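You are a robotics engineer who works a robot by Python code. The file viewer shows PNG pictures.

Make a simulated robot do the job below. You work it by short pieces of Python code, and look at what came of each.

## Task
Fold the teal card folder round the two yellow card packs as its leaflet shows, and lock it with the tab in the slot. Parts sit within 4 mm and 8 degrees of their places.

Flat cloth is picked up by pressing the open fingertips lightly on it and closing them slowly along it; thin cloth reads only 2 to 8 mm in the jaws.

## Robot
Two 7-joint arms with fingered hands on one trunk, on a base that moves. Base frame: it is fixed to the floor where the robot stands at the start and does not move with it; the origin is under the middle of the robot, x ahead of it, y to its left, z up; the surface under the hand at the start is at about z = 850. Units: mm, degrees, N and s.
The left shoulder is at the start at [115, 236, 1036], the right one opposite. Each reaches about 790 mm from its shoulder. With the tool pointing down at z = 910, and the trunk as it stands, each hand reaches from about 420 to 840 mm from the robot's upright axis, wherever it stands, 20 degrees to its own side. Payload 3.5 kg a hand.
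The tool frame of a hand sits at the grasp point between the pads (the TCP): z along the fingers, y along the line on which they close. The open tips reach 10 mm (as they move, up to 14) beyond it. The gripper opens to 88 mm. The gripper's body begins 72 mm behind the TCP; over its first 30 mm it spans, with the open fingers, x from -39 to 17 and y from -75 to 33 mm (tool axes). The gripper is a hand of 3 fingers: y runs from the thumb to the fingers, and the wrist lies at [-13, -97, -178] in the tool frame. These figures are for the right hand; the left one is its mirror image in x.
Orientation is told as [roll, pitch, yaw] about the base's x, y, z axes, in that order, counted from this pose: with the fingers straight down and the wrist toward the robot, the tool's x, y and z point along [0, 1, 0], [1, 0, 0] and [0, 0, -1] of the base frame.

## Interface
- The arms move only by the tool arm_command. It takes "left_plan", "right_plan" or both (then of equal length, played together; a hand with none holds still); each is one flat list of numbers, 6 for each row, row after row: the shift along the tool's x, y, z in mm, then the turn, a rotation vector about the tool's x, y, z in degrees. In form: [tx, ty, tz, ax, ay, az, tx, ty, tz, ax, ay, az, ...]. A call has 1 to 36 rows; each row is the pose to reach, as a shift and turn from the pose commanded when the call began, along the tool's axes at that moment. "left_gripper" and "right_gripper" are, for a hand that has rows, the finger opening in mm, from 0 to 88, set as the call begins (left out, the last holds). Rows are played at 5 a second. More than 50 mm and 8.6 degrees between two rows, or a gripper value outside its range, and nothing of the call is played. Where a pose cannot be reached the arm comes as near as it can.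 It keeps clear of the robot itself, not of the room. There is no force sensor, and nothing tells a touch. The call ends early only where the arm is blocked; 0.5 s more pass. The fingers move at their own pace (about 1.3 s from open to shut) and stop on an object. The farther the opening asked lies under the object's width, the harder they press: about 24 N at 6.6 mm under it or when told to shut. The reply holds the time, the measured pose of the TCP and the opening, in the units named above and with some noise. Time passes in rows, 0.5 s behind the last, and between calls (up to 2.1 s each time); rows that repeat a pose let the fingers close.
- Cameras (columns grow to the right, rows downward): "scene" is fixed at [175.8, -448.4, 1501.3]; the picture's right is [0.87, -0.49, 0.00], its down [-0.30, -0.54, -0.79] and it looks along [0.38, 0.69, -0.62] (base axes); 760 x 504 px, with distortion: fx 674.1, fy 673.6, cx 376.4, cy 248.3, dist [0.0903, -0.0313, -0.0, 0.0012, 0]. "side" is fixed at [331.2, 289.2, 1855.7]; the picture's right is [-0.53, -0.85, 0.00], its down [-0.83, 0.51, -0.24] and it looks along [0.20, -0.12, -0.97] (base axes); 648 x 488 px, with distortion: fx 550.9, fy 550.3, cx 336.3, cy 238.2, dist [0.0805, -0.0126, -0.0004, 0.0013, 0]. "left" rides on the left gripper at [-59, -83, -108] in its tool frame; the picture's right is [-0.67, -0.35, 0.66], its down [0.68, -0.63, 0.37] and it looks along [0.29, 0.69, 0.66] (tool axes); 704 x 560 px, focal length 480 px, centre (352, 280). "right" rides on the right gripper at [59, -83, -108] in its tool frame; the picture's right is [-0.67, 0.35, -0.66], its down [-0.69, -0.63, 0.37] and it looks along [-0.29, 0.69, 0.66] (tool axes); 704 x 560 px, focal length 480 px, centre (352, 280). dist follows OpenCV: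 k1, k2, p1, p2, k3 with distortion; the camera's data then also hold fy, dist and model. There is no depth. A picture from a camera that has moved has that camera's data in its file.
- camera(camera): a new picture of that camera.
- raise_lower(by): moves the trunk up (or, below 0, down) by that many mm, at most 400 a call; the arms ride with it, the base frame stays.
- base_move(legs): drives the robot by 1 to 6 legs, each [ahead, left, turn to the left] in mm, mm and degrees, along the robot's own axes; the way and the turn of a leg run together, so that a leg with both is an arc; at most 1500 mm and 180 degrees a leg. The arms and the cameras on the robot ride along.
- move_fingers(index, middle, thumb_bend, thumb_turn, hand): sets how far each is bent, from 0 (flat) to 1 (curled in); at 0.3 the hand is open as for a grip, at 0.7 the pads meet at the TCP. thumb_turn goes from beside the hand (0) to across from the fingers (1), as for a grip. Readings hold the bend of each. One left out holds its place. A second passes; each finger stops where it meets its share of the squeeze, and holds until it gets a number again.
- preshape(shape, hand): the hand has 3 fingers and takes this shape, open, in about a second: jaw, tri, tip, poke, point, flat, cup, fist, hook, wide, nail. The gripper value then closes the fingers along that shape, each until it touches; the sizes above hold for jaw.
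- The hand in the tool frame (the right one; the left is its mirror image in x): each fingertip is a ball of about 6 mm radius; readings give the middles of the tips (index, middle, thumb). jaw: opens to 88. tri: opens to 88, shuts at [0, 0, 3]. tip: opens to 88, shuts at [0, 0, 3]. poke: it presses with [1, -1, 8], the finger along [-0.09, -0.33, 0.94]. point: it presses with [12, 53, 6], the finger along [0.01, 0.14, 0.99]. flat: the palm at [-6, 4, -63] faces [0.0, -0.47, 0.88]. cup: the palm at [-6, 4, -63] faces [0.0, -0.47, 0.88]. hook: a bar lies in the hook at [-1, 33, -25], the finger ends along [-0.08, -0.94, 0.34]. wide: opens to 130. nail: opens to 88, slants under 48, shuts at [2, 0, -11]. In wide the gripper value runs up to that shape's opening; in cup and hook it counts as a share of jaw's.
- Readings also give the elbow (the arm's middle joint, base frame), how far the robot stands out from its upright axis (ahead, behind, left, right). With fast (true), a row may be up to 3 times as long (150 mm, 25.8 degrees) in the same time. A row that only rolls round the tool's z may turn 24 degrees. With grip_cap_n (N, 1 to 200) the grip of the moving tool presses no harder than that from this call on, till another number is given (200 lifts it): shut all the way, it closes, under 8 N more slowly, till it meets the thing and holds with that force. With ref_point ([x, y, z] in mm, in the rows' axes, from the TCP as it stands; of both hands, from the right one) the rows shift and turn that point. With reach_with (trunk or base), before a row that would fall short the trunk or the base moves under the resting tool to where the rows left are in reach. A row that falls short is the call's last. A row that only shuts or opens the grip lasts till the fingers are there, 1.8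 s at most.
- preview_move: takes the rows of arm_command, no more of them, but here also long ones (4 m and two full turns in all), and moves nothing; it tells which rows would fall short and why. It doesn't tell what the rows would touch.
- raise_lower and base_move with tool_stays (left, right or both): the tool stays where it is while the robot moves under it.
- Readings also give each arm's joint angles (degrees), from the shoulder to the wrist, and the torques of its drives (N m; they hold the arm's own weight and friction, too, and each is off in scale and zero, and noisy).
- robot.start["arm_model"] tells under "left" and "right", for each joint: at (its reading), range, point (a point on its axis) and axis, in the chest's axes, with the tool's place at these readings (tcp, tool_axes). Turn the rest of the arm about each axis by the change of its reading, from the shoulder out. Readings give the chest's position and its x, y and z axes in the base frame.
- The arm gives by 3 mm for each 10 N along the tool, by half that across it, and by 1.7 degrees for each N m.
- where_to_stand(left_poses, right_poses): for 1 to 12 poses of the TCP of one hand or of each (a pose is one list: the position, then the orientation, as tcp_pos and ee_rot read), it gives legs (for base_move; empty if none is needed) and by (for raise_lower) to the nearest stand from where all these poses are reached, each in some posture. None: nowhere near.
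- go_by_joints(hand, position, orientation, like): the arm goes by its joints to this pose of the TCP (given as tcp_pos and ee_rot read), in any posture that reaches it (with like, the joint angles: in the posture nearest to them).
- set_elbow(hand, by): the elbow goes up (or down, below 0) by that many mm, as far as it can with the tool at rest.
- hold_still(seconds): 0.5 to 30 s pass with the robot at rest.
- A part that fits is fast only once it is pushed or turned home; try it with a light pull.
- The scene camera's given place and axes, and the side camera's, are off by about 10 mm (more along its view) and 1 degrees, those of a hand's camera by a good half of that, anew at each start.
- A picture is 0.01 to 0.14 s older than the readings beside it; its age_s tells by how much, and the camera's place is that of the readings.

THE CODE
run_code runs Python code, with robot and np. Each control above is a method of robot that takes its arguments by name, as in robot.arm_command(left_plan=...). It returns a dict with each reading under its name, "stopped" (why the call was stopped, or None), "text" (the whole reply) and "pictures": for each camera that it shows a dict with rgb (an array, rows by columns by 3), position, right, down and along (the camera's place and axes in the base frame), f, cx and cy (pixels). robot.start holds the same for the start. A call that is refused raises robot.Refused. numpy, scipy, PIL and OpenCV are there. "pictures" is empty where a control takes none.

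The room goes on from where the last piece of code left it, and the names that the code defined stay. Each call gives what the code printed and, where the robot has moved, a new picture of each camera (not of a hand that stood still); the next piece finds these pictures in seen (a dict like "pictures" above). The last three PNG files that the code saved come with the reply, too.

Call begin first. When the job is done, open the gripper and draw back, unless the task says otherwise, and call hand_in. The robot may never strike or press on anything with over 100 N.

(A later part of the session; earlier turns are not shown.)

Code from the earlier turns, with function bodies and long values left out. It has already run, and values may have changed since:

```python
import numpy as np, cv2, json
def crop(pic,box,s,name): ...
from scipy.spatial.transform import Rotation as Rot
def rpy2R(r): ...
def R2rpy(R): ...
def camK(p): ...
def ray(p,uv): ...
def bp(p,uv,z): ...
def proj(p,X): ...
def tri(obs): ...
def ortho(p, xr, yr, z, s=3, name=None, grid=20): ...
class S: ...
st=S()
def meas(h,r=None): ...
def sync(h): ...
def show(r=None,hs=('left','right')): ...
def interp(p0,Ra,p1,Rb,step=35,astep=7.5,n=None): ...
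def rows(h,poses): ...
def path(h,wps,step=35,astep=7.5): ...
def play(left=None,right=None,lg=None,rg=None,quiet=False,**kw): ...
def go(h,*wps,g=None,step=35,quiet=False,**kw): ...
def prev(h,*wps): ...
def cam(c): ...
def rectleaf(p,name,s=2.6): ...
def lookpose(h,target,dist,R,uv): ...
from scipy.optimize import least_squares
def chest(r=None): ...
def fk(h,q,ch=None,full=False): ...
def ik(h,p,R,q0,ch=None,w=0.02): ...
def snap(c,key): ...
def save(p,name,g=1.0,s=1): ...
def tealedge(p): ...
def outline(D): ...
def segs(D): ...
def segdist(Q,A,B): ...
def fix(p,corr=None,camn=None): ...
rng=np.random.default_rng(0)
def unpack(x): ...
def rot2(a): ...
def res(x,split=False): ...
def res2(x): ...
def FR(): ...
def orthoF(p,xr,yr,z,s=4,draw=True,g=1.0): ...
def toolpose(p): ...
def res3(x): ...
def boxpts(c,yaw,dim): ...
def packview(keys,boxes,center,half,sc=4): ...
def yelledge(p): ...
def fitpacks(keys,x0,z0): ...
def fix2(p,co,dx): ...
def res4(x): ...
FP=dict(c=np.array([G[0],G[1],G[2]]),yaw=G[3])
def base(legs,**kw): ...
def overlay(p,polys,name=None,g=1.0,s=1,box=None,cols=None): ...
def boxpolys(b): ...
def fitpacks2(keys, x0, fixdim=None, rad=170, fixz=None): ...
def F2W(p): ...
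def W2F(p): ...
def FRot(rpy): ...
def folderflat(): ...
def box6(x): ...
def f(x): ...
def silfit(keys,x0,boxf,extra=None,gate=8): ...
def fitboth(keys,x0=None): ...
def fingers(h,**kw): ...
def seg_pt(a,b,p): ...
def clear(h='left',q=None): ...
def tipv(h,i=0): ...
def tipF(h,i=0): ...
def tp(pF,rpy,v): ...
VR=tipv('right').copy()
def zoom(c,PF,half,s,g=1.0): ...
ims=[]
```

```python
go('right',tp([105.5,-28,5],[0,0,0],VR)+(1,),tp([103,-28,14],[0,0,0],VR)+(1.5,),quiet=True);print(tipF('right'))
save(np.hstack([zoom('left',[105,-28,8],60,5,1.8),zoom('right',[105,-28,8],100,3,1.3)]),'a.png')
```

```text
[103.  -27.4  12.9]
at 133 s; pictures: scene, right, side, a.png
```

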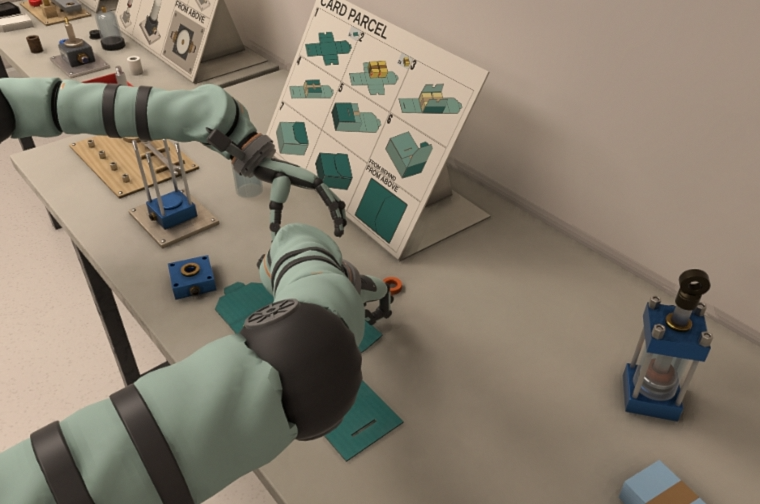

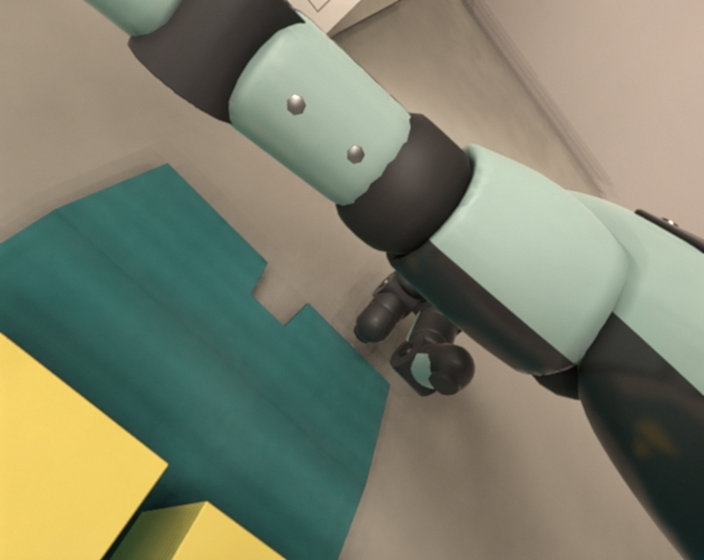

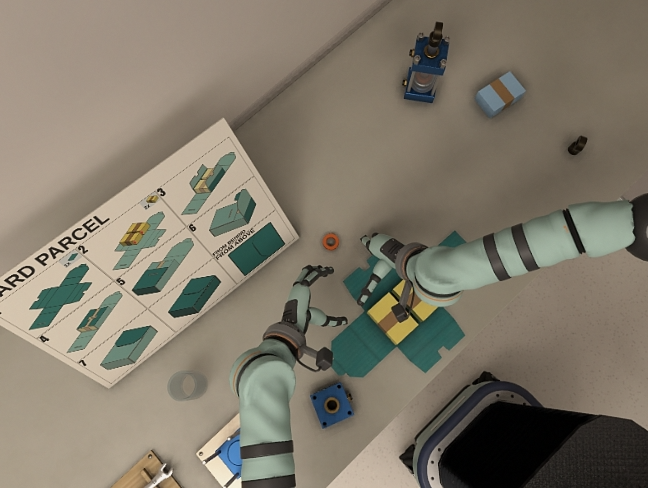

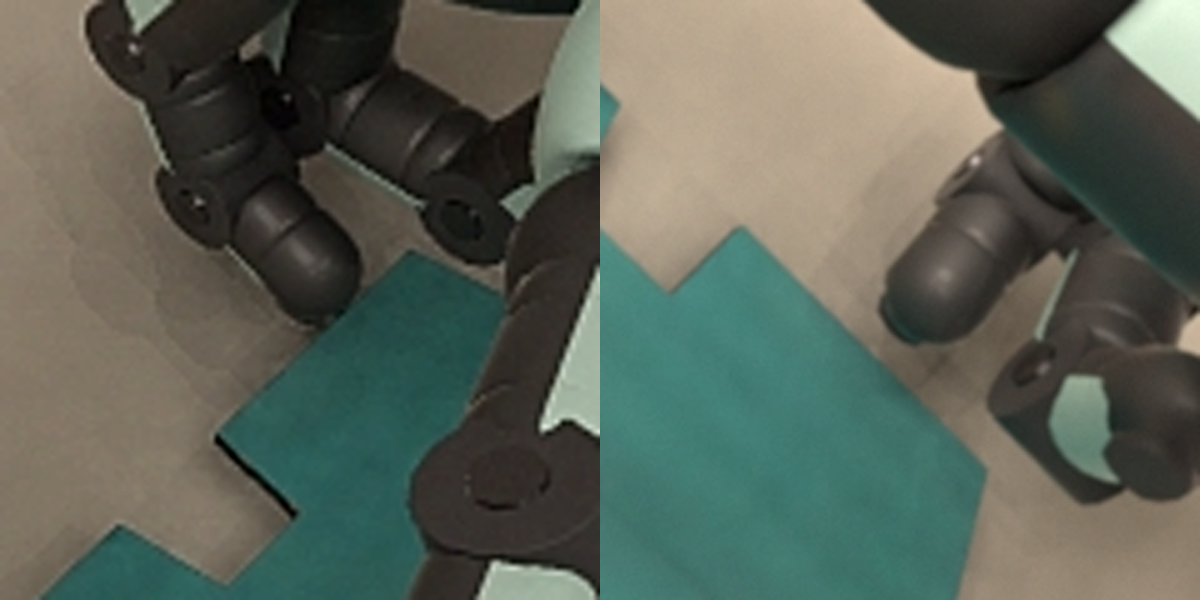

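```python
TH=2.0
AN=['f1','f2','n1','n2','s1','s2','t1','t2','t3']
def chain(h0,lens,angs):
    # 2D chain: returns function (k,s,off)->(u,z); u outward, z up; off = toward outer face
    o=[np.array([h0,-TH/2])];a=0;ds=[]
    for L,g in zip(lens,angs):
        a+=np.radians(g);d=np.array([np.cos(a),np.sin(a)]);ds.append(d);o.append(o[-1]+L*d)
    return lambda k,s,off: o[k]+s*ds[k]+(off-TH/2)*np.array([ds[k][1],-ds[k][0]])
def panels(A,off=0.0):
    out={}
    for nm,sg in(('f',1),('n',-1)):
        c=chain(41.8,[33,34.2],[A[nm+'1'],A[nm+'2']])
        for k,pts in enumerate([[(0,-55.4),(33,-55.4),(33,55.4),(0,55.4)],[(0,-55.4),(34.2,-49.4),(34.2,-8),(21.3,-8),(21.3,8),(34.2,8),(34.2,49.4),(0,55.4)]]):
            out[nm+str(k+1)]=np.array([[sg*c(k,s,off)[0],y,c(k,s,off)[1]] for s,y in pts])
    b=41.9
    c=chain(57.4,[35.1,80],[A['s1'],A['s2']])
    for nm,k,pts in(('s1',0,[(0,-b),(35.1,-b),(35.1,b),(0,b)]),('s2',1,[(0,-b),(80,-b),(80,b),(0,b)]),('slot',1,[(56,-17.3),(60.1,-17.3),(60.1,17.3),(56,17.3)])):
        out[nm]=np.array([[x,-c(k,s,off)[0],c(k,s,off)[1]] for s,x in pts])
    c=chain(57.4,[38.4,57.4,13.5],[A['t1'],A['t2'],A['t3']])
    for nm,k,pts in(('t1',0,[(0,-b),(38.4,-b),(38.4,b),(0,b)]),('t2',1,[(0,-b),(40.9,-b),(57.4,-25.5),(57.4,25.5),(40.9,b),(0,b)]),('t3',2,[(0,-15.8),(6.4,-15.8),(13.5,-10.4),(13.5,10.4),(6.4,15.8),(0,15.8)])):
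        out[nm]=np.array([[x,c(k,s,off)[0],c(k,s,off)[1]] for s,x in pts])
    return out
ANG={k:0.0 for k in AN}
def toW(Pn,fp=None):
    fp=fp or FP;return Pn@Rot.from_euler('z',fp['yaw'],degrees=True).as_matrix().T+fp['c']
def modelW(A=None,fp=None):
    A=A or ANG;i=panels(A,0);o=panels(A,TH)
    return {k:(toW(i[k],fp),toW(o[k],fp)) for k in i}
def facing(q,A,fp):
    m=modelW(A,fp);out={}
    for k,(i,o) in m.items():
        out[k]=o if (o[0]-i[0])@(q['position']-i[0])>0 else i
    return out
def tealpts(p,other=True):
    im=cv2.GaussianBlur(p['rgb'].astype(np.float32),(0,0),0.6);R_,G_,B_=im[...,0],im[...,1],im[...,2]
    ratio=(G_-R_)/(G_+3)
    m=((ratio>0.2)&(B_<G_*1.15)&(G_>14))
    core=(ratio>0.36)&m
    m&=cv2.dilate(cv2.morphologyEx(core.astype(np.uint8),cv2.MORPH_OPEN,np.ones((3,3),np.uint8)),np.ones((5,5),np.uint8))>0
    f=ratio-0.22
    bg=(ratio<0.0)&(G_>(35 if p['cam']=='left' else 70))
    if not other: bg&=((G_-B_)/(G_+5)<0.3)
    near=(cv2.dilate(bg.astype(np.uint8),np.ones((7,7),np.uint8))>0)&(cv2.dilate(m.astype(np.uint8),np.ones((3,3),np.uint8))>0)
    pts=[]
    a,b=f[:,:-1],f[:,1:];yy,xx=np.nonzero((a*b<0)&near[:,:-1]);pts.append(np.c_[xx+a[yy,xx]/(a[yy,xx]-b[yy,xx]),yy])
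    a,b=f[:-1],f[1:];yy,xx=np.nonzero((a*b<0)&near[:-1]);pts.append(np.c_[xx,yy+a[yy,xx]/(a[yy,xx]-b[yy,xx])])
    return np.vstack(pts)
def pproj(q,X):
    if 'dist' in q: return proj(q,X).reshape(-1,2)
    Y=(X-q['position'])@np.array([q['right'],q['down'],q['along']]).T
    return Y[:,:2]/np.maximum(Y[:,2:],5)*q['f']+[q['cx'],q['cy']]
def msegs(q,A,fp):
    f=facing(q,A,fp);X=np.vstack(list(f.values()));uv=pproj(q,X);S0=[];S1=[];i=0
    for v in f.values():
        u=uv[i:i+len(v)];i+=len(v);S0.append(u);S1.append(np.roll(u,-1,0))
    return np.vstack(S0),np.vstack(S1)
def fitfolder(pics,free=(),pose=True,A0=None,gates=(25,8,4),other=False,apply=True,N=500):
    A=dict(A0 or ANG);qs=[fix(p) for p in pics];E=[]
    for p in pics:
        e=tealpts(p,other);E.append(e)
    def un(x):
        fp=dict(c=FP['c']+[x[0],x[1],0],yaw=FP['yaw']+x[2]) if pose else FP
        B=dict(A);B.update(zip(free,x[3:]));return B,fp
    x=np.r_[0,0,0,[A[k] for k in free]].astype(float)
    for g in gates:
        B,fp=un(x);O=[]
        for q,e in zip(qs,E):
            sc=np.linalg.norm(q['position']-FP['c'])/q['f']
            e=e[abs(segdist(e,*msegs(q,B,fp)))*sc<g*0.5];O.append((e[rng.permutation(len(e))[:N]],sc))
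        def f(x):
            B,fp=un(x)
            return np.concatenate([abs(segdist(e,*msegs(q,B,fp)))*sc**0.5 for q,(e,sc) in zip(qs,O) if len(e)]+[x[:3]*1e-3,(x[3:]-[A[k] for k in free])*0.01])
        s=least_squares(f,x+1e-3,loss='cauchy',f_scale=max(g/8,0.6),diff_step=None,max_nfev=25);x=s.x
    B,fp=un(x)
    print('folder',fp['c'],round(fp['yaw'],1),{k:round(float(B[k]),1) for k in free},'n',[len(e) for e,_ in O],'med',round(float(np.median(abs(s.fun))),2))
    if apply: ANG.update(B);FP.update(fp)
    return B,fp
def drawm(p,A=None,**kw):
    kw.setdefault('g',1.6 if p['cam']=='left' else 1.1)
    return overlay(p,list(facing(fix(p),A or ANG,FP).values()),**kw)
ps=[snap(c,'z'+c) for c in('left','right','side','scene')]
fitfolder(ps);fitfolder(ps,('f1','f2'),gates=(8,4))
save(np.hstack([drawm(p) for p in ps[:2]]),'a.png')
```

```text
folder [364.2 124.2 852.2] 9.1 {} n [500, 500, 500, 438] med 0.55
folder [363.7 124.3 852.2] 9.2 {'f1': 2.0, 'f2': -2.0} n [500, 500, 500, 436] med 0.3
at 133 s; pictures: a.png
```

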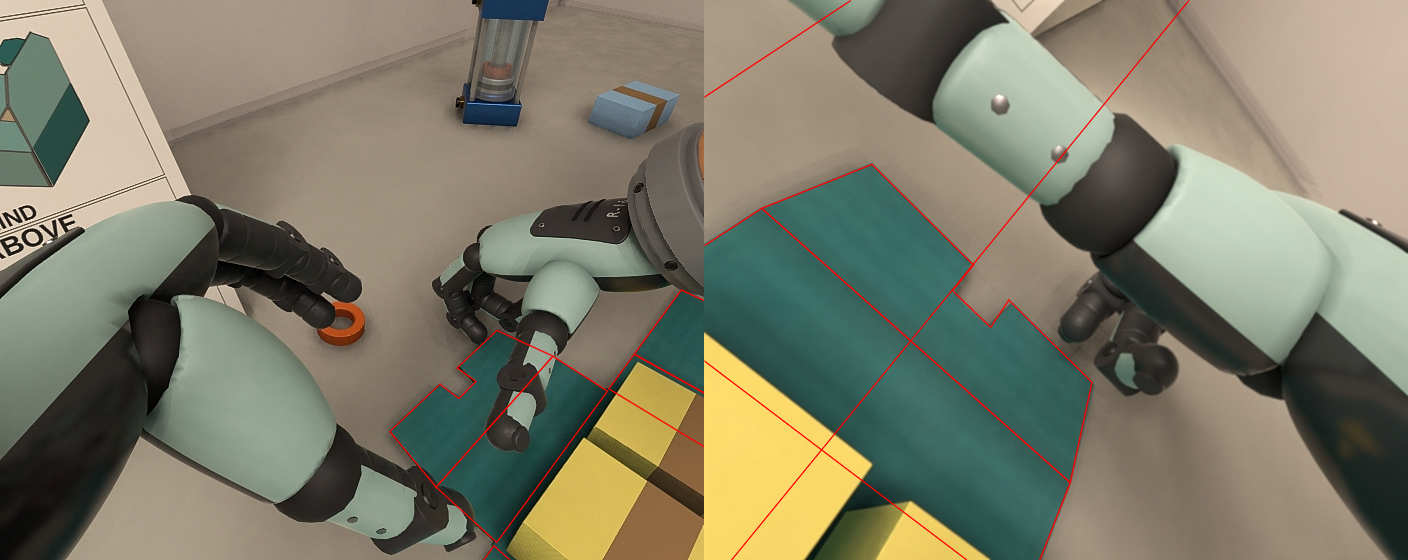

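```python
ANG.update(f1=0,f2=0)
def pproj_safe(q,X): return pproj(q,X)
_ov=overlay
def overlay(p,polys,name=None,g=1.0,s=1,box=None,cols=None):
    q=fix(p);keep=[];
    for pl in polys:
        pl=np.array(pl);d=(pl-q['position'])@q['along']
        if d.min()>15: keep.append(pl)
    return _ov(p,keep,name,g,s,box,None)
go('right',tp([118,-28,14],[0,0,0],VR),quiet=True)
go('left',(F2W([0,90,110]),FRot([-20,0,-50])),(F2W([-85,0,50]),FRot([0,0,-90])),(F2W([-85,0,16]),None,12),g=45,quiet=True);print(clear(),st.r['left_fingertips'],st.r['left_joint torques'])
for z in(11,9,7,5,3):
    go('left',(F2W([-85,0,z]),None),quiet=True);print(z,W2F(meas('left')[0]),[tipF('left',i)[2].round(1) for i in range(3)],st.r['left_joint torques'])
```

```text
92 [[-4.9, 29.4, 3.4], [8.5, 29.5, 3.3], [-0.5, -29.3, 1.8]] [13.23, 4.16, 6.41, 1.64, 0.13, 0.39, 0.0]
11 [-86.5   0.2   9.9] [np.float64(6.5), np.float64(6.6), np.float64(8.1)] [13.32, 4.14, 6.33, 1.62, 0.11, 0.41, -0.01]
9 [-86.8   0.3   9.4] [np.float64(5.9), np.float64(6.0), np.float64(7.7)] [11.97, 3.58, 5.09, 1.46, 0.08, 0.13, -0.03]
7 [-85.8  -0.2   9.2] [np.float64(5.8), np.float64(6.7), np.float64(7.5)] [9.9, 2.94, 3.38, 1.02, 0.07, -0.3, -0.12]
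5 [-85.6  -0.4   9.2] [np.float64(5.8), np.float64(6.8), np.float64(7.3)] [8.46, 3.51, 1.55, 0.13, -0.35, -0.9, -0.15]
3 [-85.6  -0.6   9.1] [np.float64(5.7), np.float64(6.7), np.float64(7.0)] [6.51, 3.2, 0.2, -0.3, -0.56, -1.17, -0.26]
at 140 s; pictures: scene, right, left, side
```

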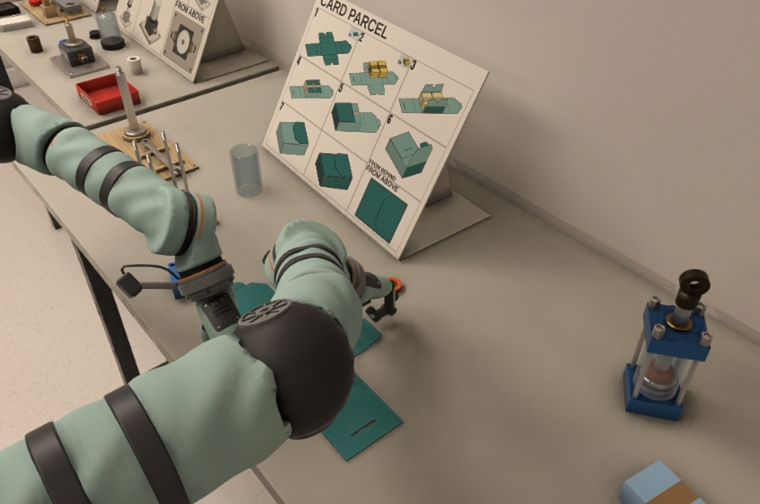

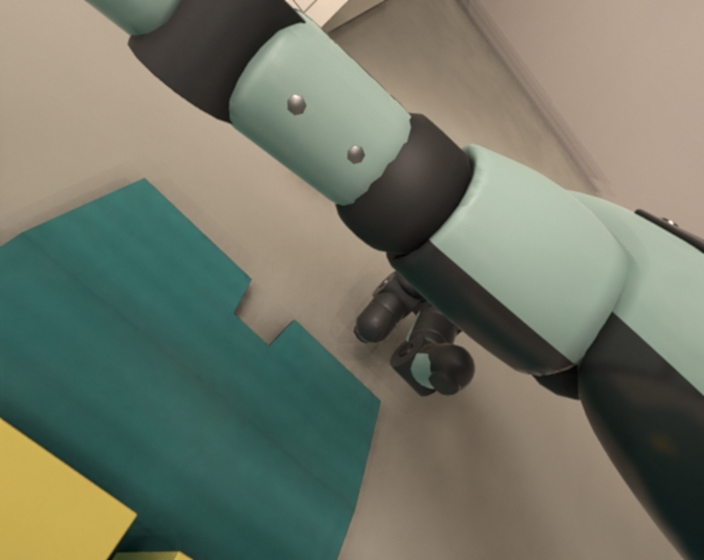

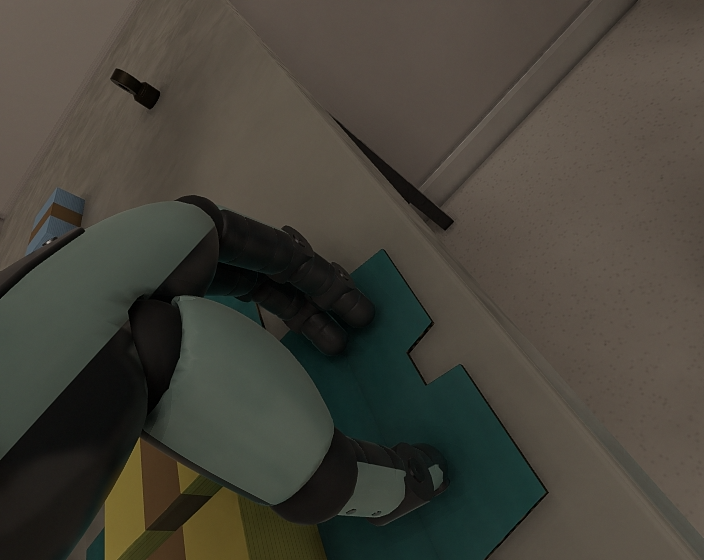

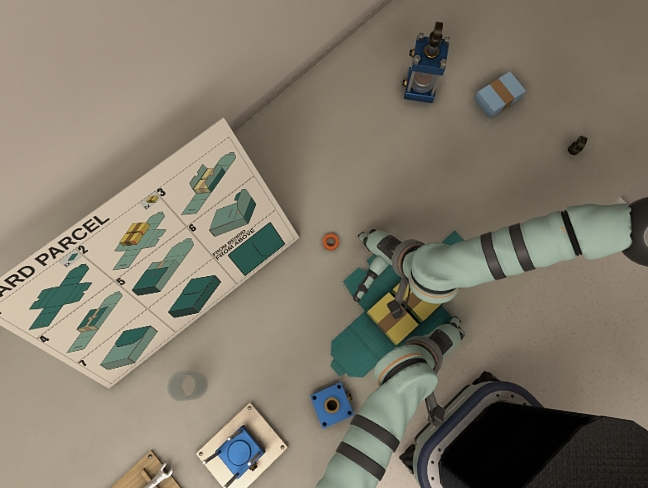

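```python
ims=[]
go('right',tp([117,-28,6],[0,0,0],VR),tp([117,-28,1.5],[0,0,0],VR)+(2,),quiet=True)
for X in(111,108,105):
    go('right',tp([X,-28,1.5],[0,0,0],VR)+(1.5,),quiet=True)
    print(X,tipF('right'),tipv('right'),st.r['right_joint torques'])
    p=snap('right','z');ims.append(drawm(p,g=1.3,s=4,box=(300,270,420,390)))
save(np.hstack(ims),'a.png')
```

```text
111 [112.4 -27.4   3.7] [  2.2  16.4 -11.1] [10.93, 3.74, 5.7, -0.52, 0.31, 0.04, -0.03]
108 [111.  -26.6   4.1] [  2.   19.  -10.8] [9.78, 3.38, 4.51, 0.39, 0.77, 0.21, -0.08]
105 [110.6 -28.6   4.5] [ 1.4 20.5 -9.7] [9.93, 3.5, 4.52, 0.94, 0.93, 0.39, -0.04]
at 144 s; pictures: scene, right, side, a.png
```

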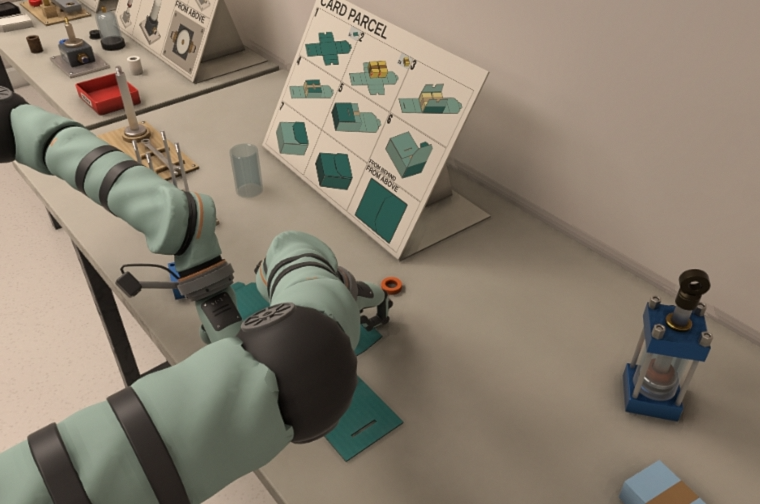

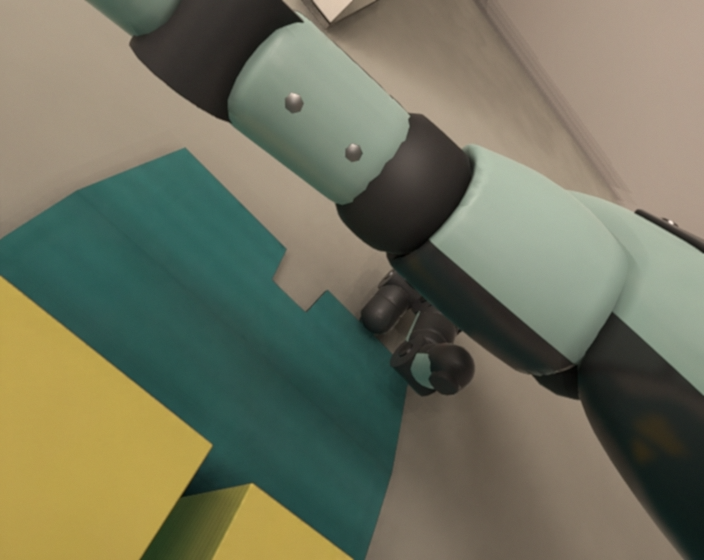

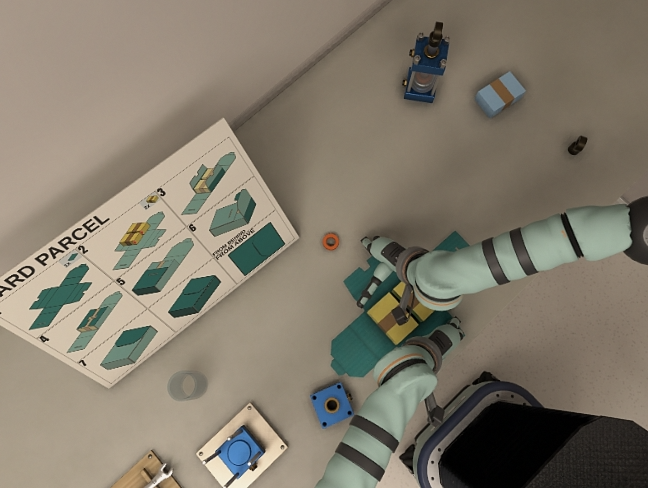

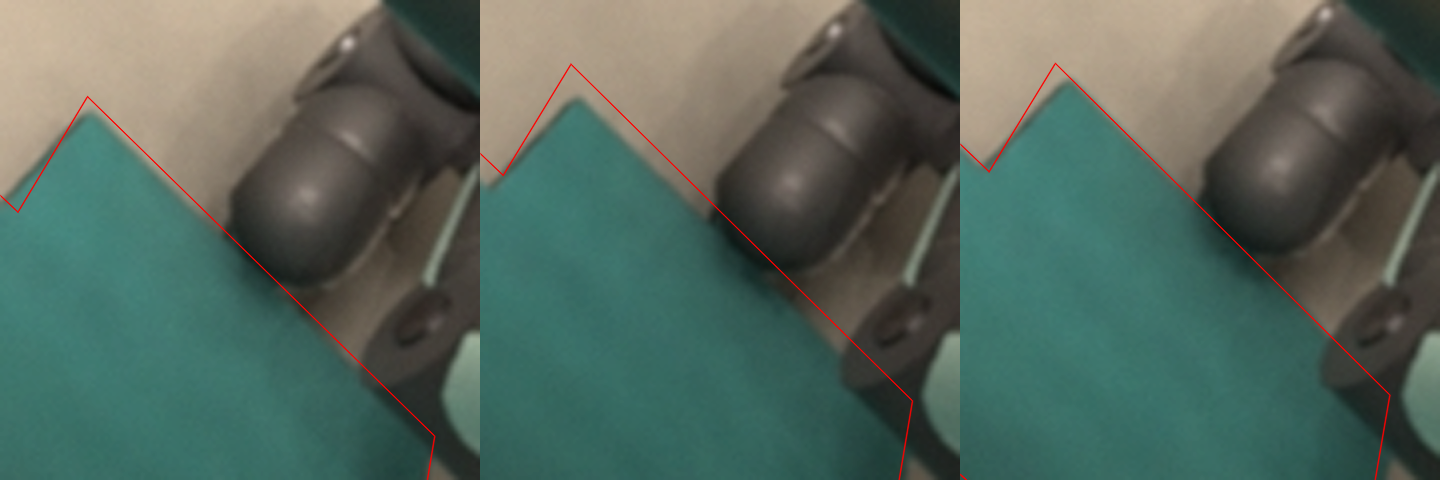

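```python
ims=[]
for X,z in((105,8),(104,15)):
    go('right',tp([X,-28,z],[0,0,0],VR)+(1.2,),quiet=True)
    print(X,tipF('right'),tipv('right'),st.r['right_joint torques'])
    p=snap('right','z');fitfolder([p,snap('side','zs')],('f1','f2'),pose=False);ims.append(drawm(p,g=1.3,s=1.5,box=(0,100,470,560)))
save(np.hstack(ims),'a.png')
```

```text
105 [111.4 -28.8   8.1] [ 1.3 21.6 -9.2] [11.42, 4.06, 6.58, -0.97, 0.17, -0.02, 0.03]
folder [363.7 124.3 852.2] 9.2 {'f1': 8.0, 'f2': -10.8} n [500, 265] med 0.6
104 [110.1 -29.2  13.7] [ 0.8 22.2 -8.4] [12.41, 4.25, 6.89, -1.04, 0.12, 0.08, -0.06]
folder [363.7 124.3 852.2] 9.2 {'f1': 6.8, 'f2': -0.6} n [500, 270] med 0.35
at 147 s; pictures: scene, right, side, a.png
```

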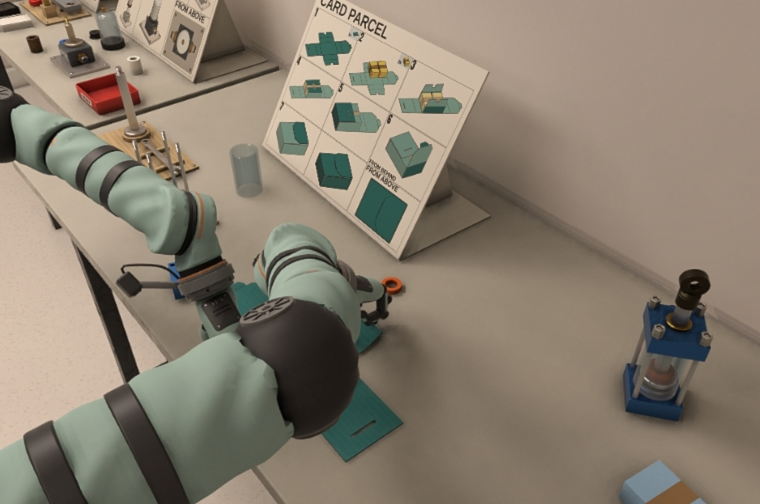

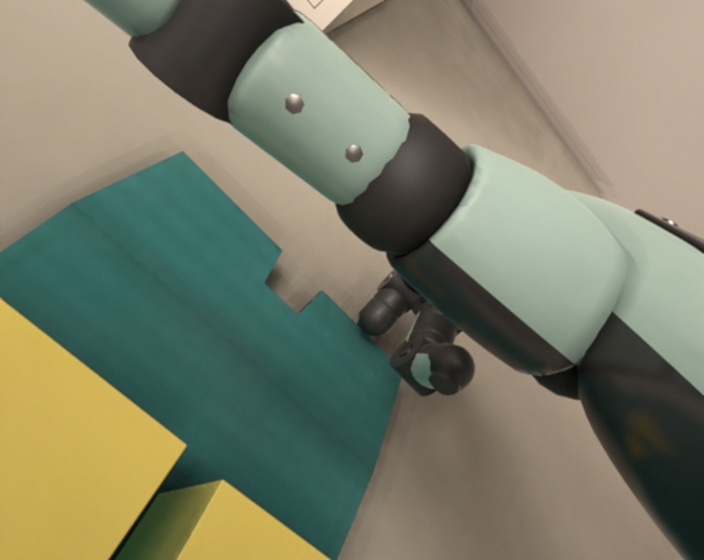

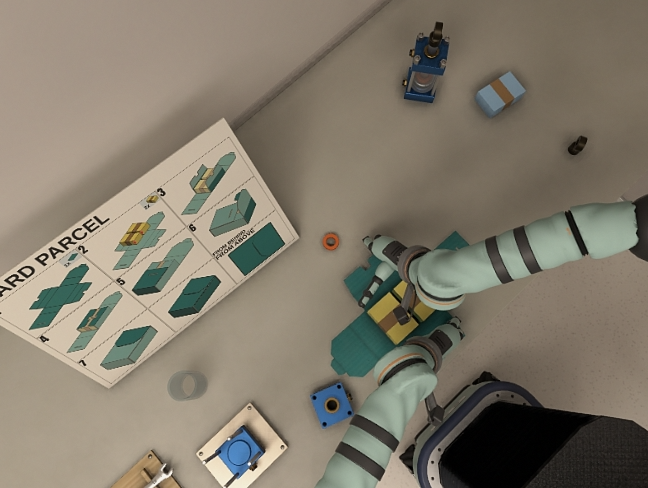

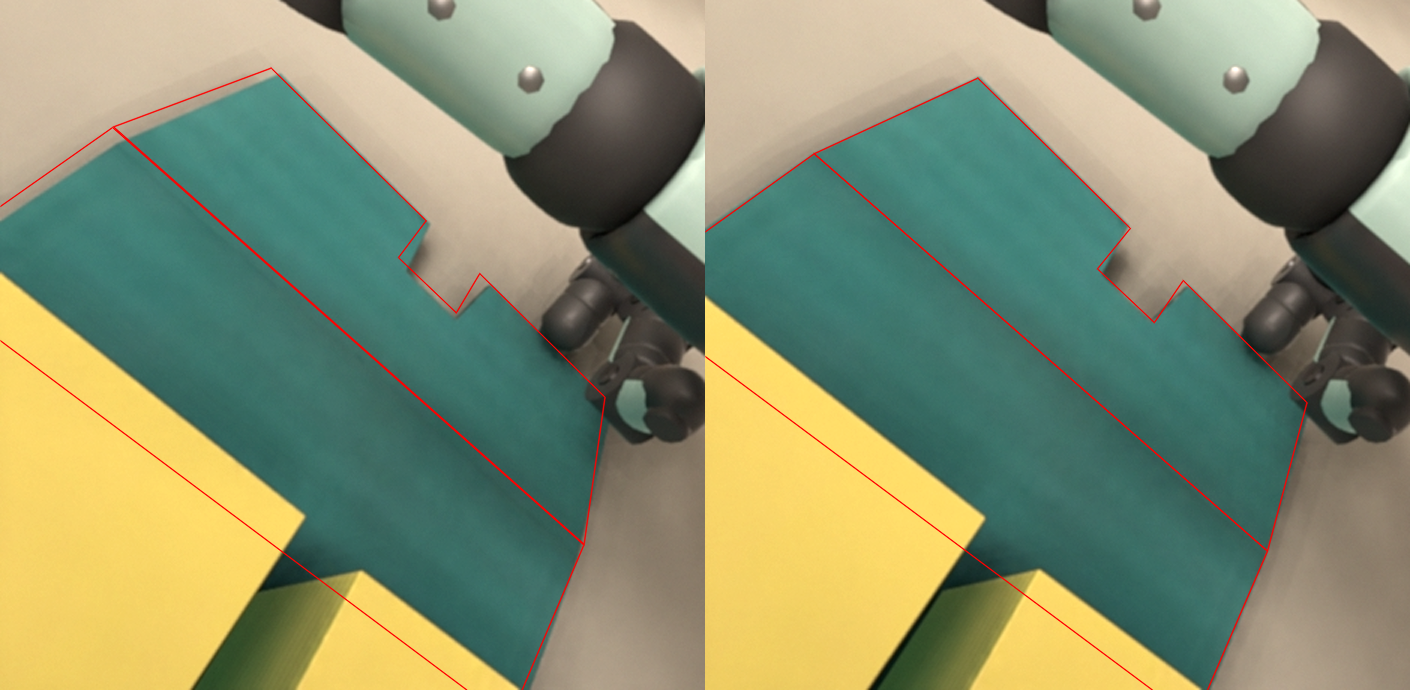

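```python
VR=tipv('right').copy();print(VR)
def arcpt(phi,r,h0=41.8): return np.array([h0+r*np.cos(np.radians(phi)),-1+r*np.sin(np.radians(phi))])
ims=[]
for seg in ((10,14,18,22,26,30),(34,38,42,46,50,54,58,62)):
    ps=[]
    for ph in seg:
        e=arcpt(ph,67.2-min(2.5,ph*0.08))+[1.5,6]
        ps+=[tp([e[0],-28,e[1]],[0,0,0],VR)]
    ps=path('right',[w+(2.5,) for w in ps])
    play(right=ps,quiet=True);print(tipF('right'),tipv('right'),st.r['right_joint torques'])
    p=snap('right','z');ANG.update(f1=seg[-1]-10,f2=20);fitfolder([p,snap('side','zs')],('f1','f2'),pose=False);ims.append(drawm(p,g=1.3,s=1.5,box=(0,100,470,560)))
save(np.hstack(ims),'a.png')
```

```text
[ 0.8 22.2 -8.4]
[ 96.9 -28.5  37. ] [ 1.2 20.4 -6.8] [12.6, 4.63, 7.22, -1.45, -0.31, -0.08, 0.07]
folder [363.7 124.3 852.2] 9.2 {'f1': 7.0, 'f2': -15.0} n [500, 335] med 0.69
[ 72.3 -28.7  60.5] [ 1.2 20.4 -6.8] [12.05, 4.69, 7.4, -1.78, -0.22, -0.1, -0.05]
folder [363.7 124.3 852.2] 9.2 {'f1': -1.0, 'f2': -0.6} n [500, 353] med 0.47
at 154 s; pictures: scene, right, side, a.png
```

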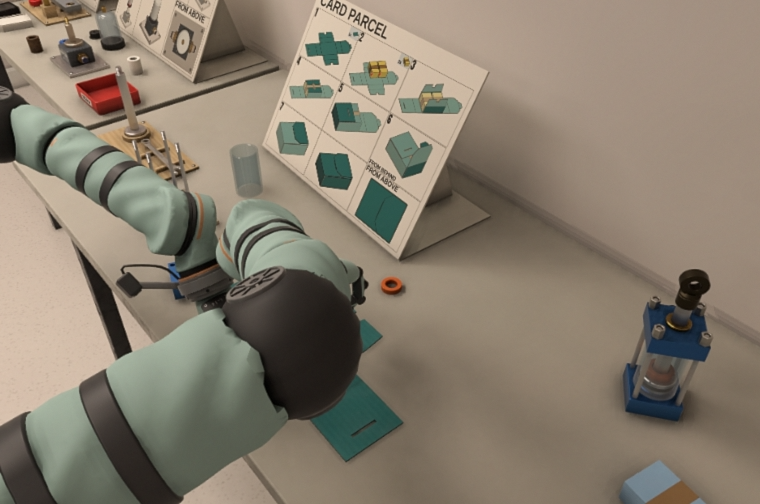

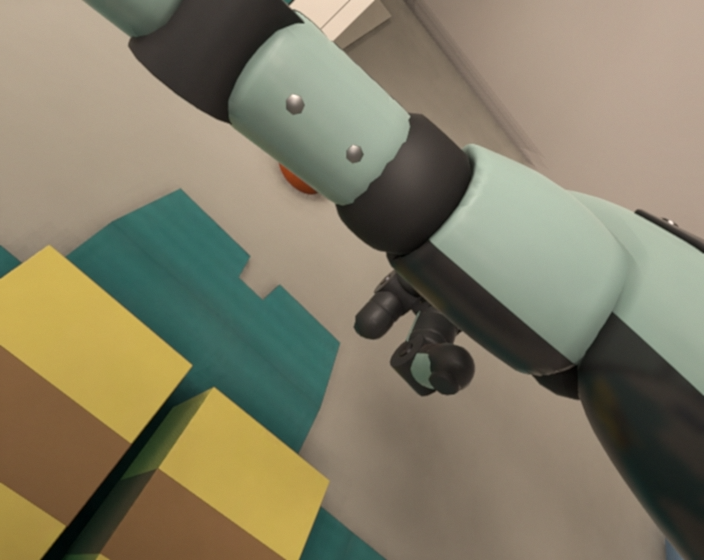

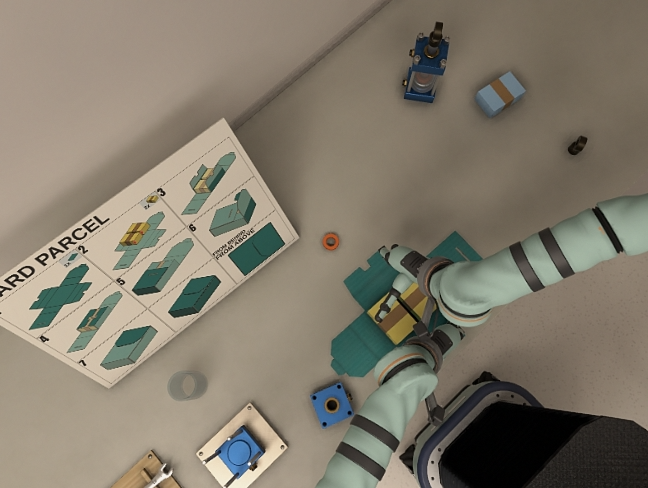

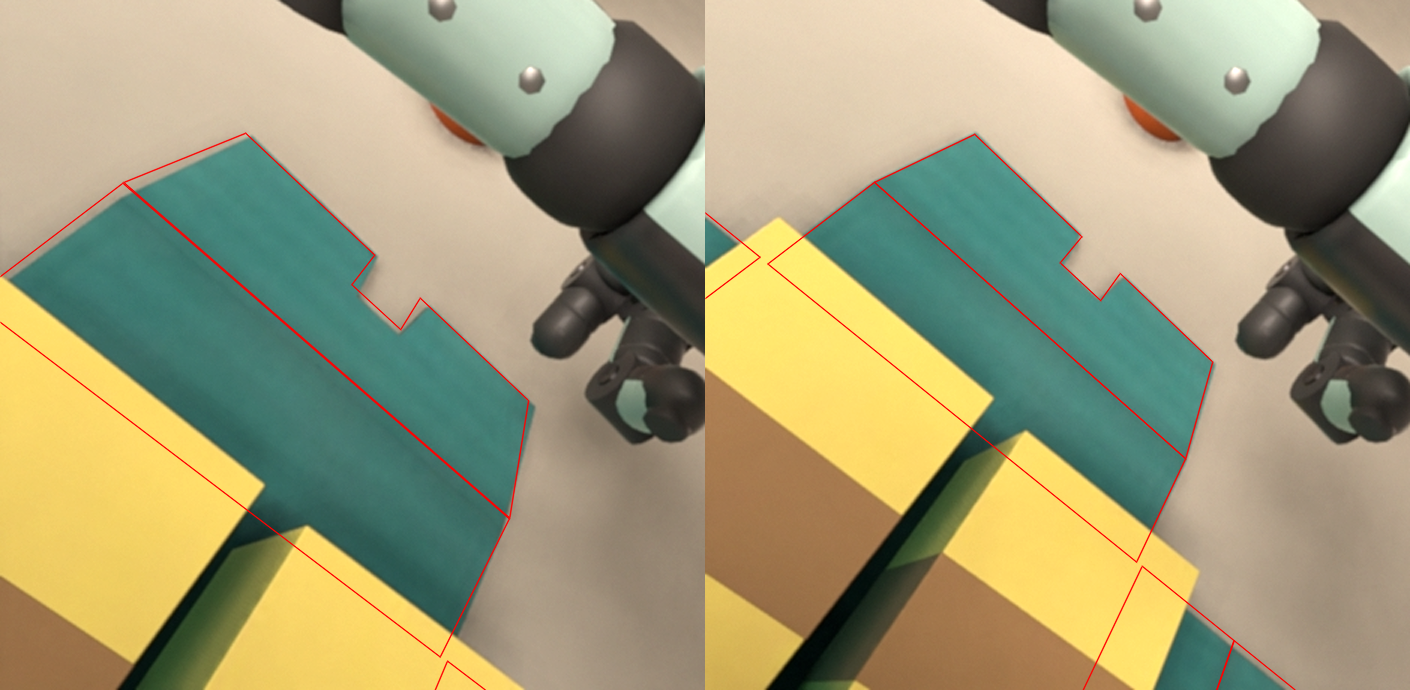

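```python
ANG.update(f1=0,f2=0)
VR=tipv('right').copy();RP=[0,8,0]
go('right',tp([118,-28,30],RP,VR),tp([118,-28,7],RP,VR)+(10,),tp([118,-28,2],RP,VR)+(2,),tp([108,-28,2],RP,VR)+(2,),quiet=True)
print(tipF('right'),tipv('right'),st.r['right_joint torques'])
ps=[]
for th,pre in((4,5),(10,5.5),(18,5.5),(27,5),(36,5),(45,4.5),(54,4)):
    e=arcpt(th,34.2-pre,74.8)+[3,5];ps.append(tp([e[0],-28,e[1]],RP,VR))
play(right=ps,quiet=True);print(tipF('right'),tipv('right'),st.r['right_joint torques'])
p=snap('right','z');save(zoom(p,[90,-10,15],200,2,1.3),'a.png')
```

```text
[109.6 -26.7   4.8] [ 1.  21.2 -7.2] [10.11, 2.83, 5.16, 1.22, 1.08, 0.47, -0.04]
[101.5 -28.7  28.2] [ 0.3 25.8 -6.3] [10.5, 1.88, 6.24, 0.34, 1.06, 0.28, -0.05]
at 159 s; pictures: scene, right, side, a.png
```

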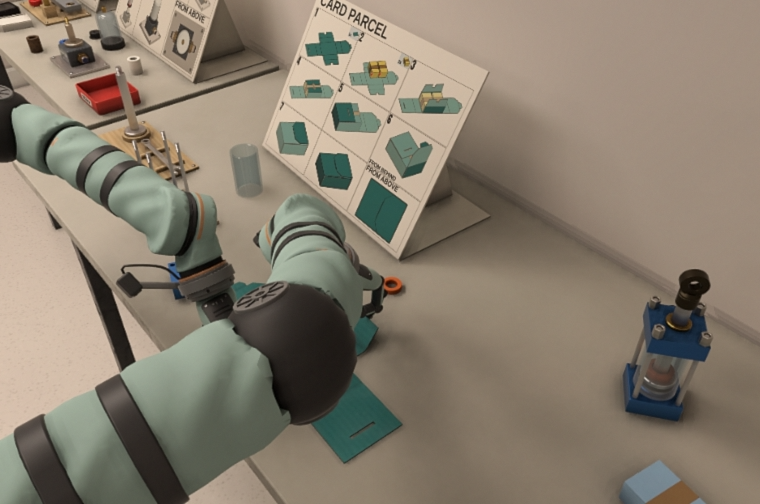

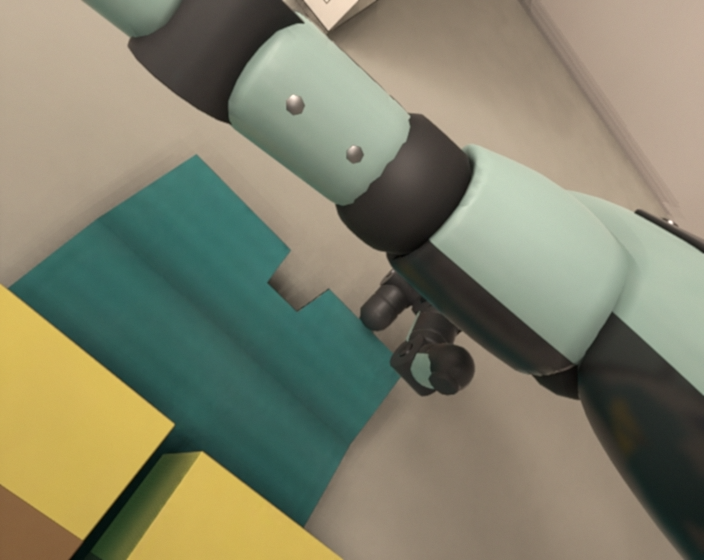

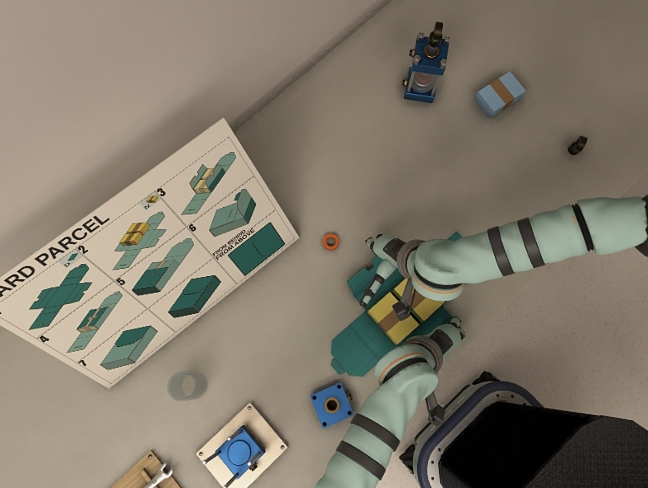

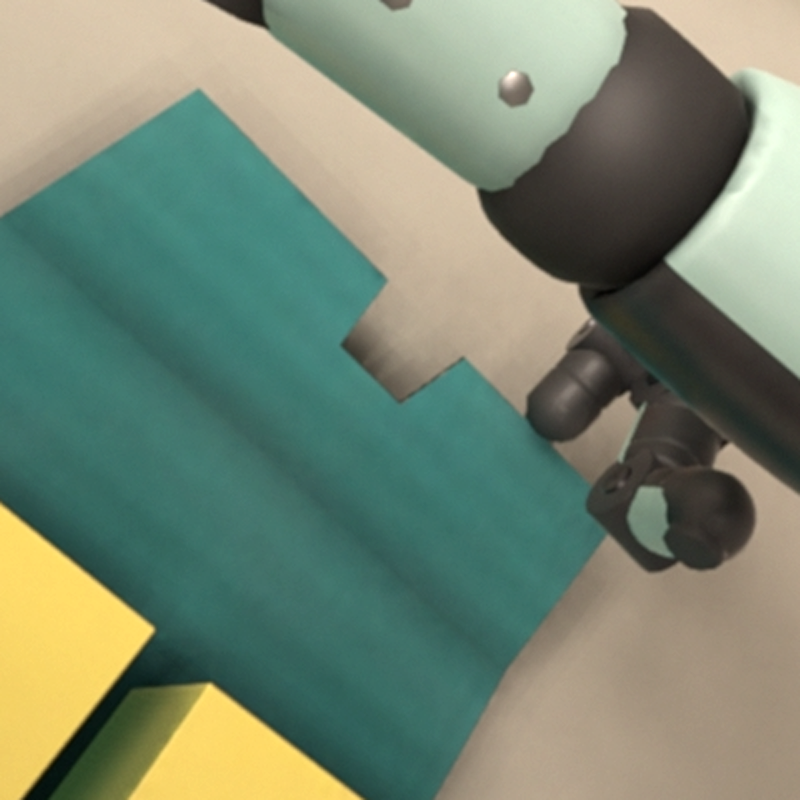

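```python
ANG.update(f1=0,f2=42);fitfolder([p,snap('side','zs')],('f1','f2'),pose=False,gates=(10,5))
ps=[]
for th,pre in((62,4),(70,4),(78,4),(86,4),(94,4),(100,4)):
    e=arcpt(th,34.2-pre,74.8)+[3,5];ps.append(tp([e[0],-28,e[1]],RP,VR))
play(right=ps,quiet=True);print(tipF('right'),tipv('right'),st.r['right_joint torques'])
p1=snap('right','z1');ANG.update(f1=0,f2=90);fitfolder([p1,snap('side','zs')],('f1','f2'),pose=False);a=drawm(p1)
go('right',tp([84,-28,36],RP,VR)+(3,),tp([100,-28,42],RP,VR)+(5,),tp([120,-28,42],RP,VR)+(8,),quiet=True)
p2=snap('right','z2');save(np.hstack([a,p2['rgb']]),'a.png')
```

```text
folder [363.7 124.3 852.2] 9.2 {'f1': 11.8, 'f2': 48.1} n [500, 208] med 0.78
[ 71.1 -26.5  33.7] [ 0.9 18.9 -7. ] [12.36, 5.38, 7.02, -1.57, -0.11, -0.08, 0.04]
folder [363.7 124.3 852.2] 9.2 {'f1': 9.6, 'f2': 59.6} n [500, 180] med 0.74
at 165 s; pictures: scene, right, side, a.png
```

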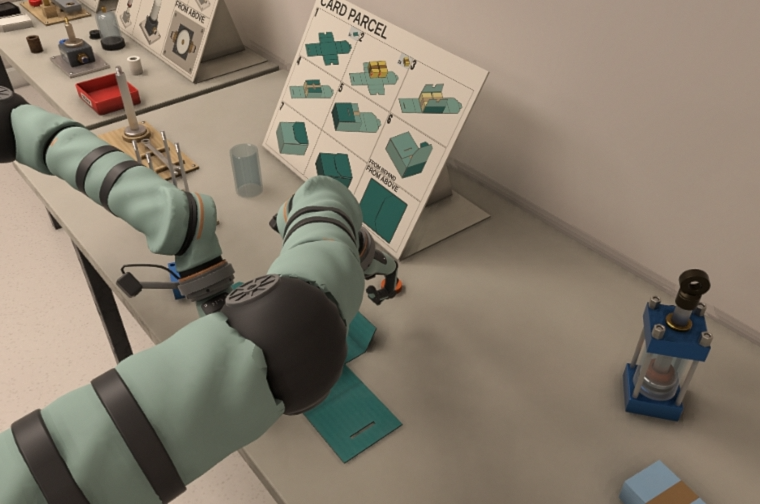

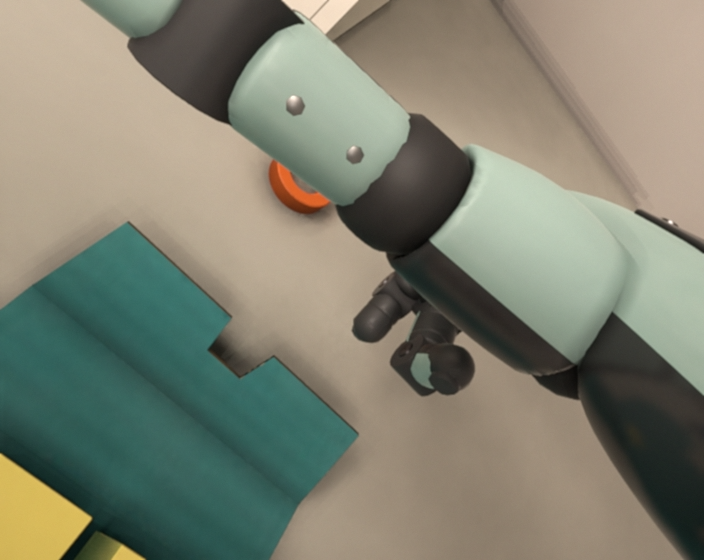

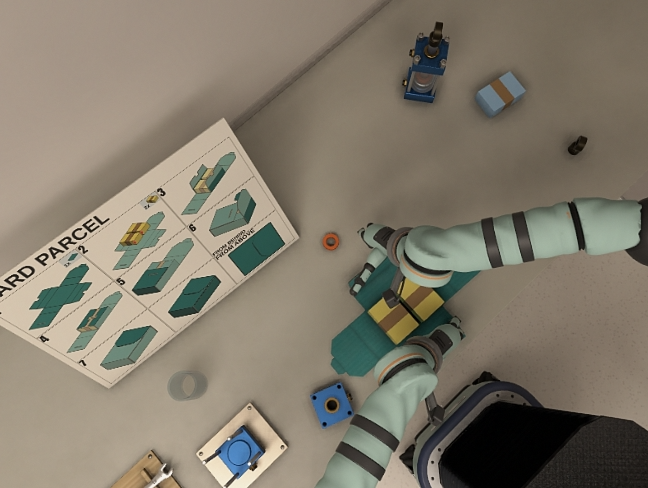

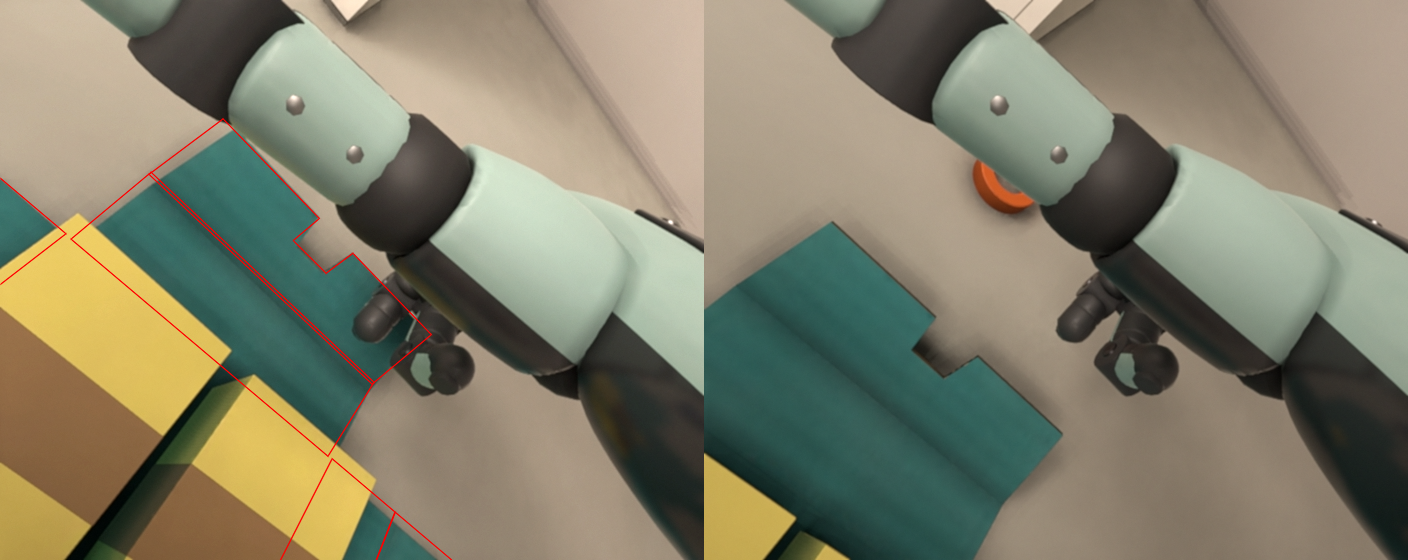

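```python
ps=[p1,p2,snap('side','zs'),snap('scene','zc'),snap('left','zl')]
ANG.update(f1=0,f2=50)
fitfolder(ps,('f2',));fitfolder(ps,('f1','f2'),gates=(6,3))
save(np.hstack([drawm(p1),drawm(p2)]),'a.png')
```

```text
folder [363.1 122.8 852.2] 8.1 {'f2': 48.3} n [500, 500, 271, 377, 500] med 0.46
folder [363.1 122.7 852.2] 8.1 {'f1': -0.6, 'f2': 48.3} n [500, 500, 219, 375, 500] med 0.4
at 165 s; pictures: a.png
```

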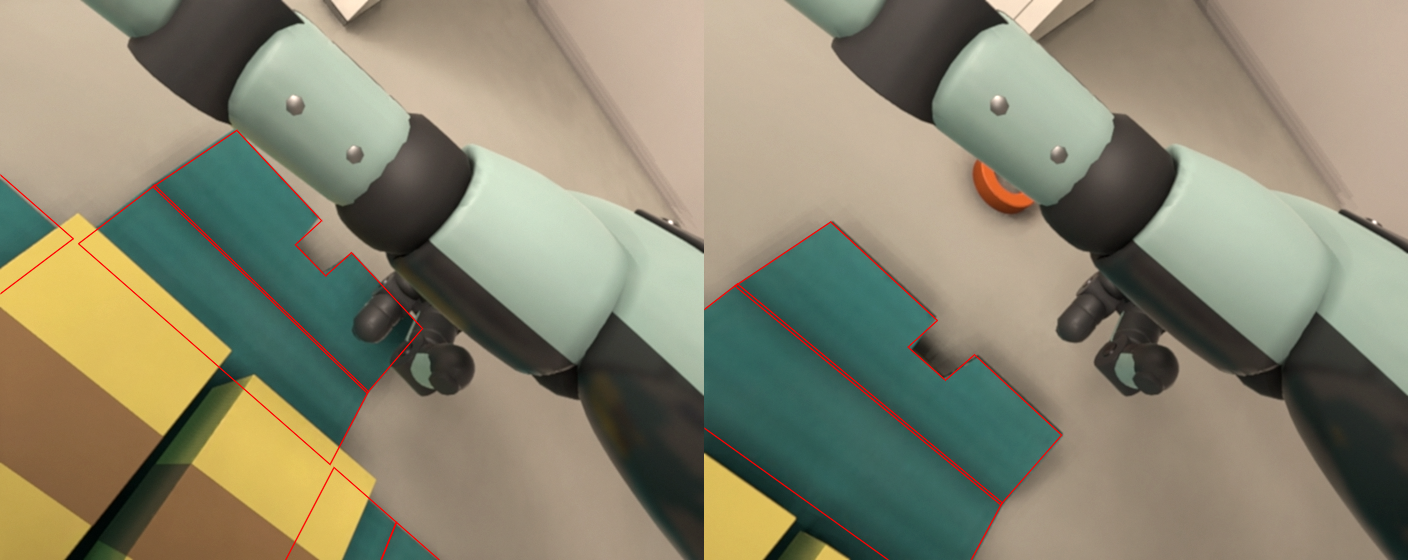

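```python
ANG.update(f1=0)
go('right',(F2W([105,-25,70]),FRot([0,0,0])),quiet=True)
st.r=robot.preshape(shape='hook',hand='right');print(st.r['right_fingertips'],st.r['right_bend'],st.r['right_finger_gap'])
st.r=robot.hold_still(seconds=2);print(st.r['right_fingertips'],st.r['right_bend'],st.r['right_finger_gap'])
```

```text
[[7.3, 28.9, -12.9], [-9.2, 32.4, -7.5], [41.2, 40.7, -34.5]] [0.58, 0.52, 0.35, 0.16] 39.8
[[6.9, 28.2, -12.7], [-9.0, 30.8, -7.9], [41.4, 41.0, -35.2]] [0.59, 0.52, 0.72, 0.14] 39.8
at 169 s; pictures: scene, right, left, side
```

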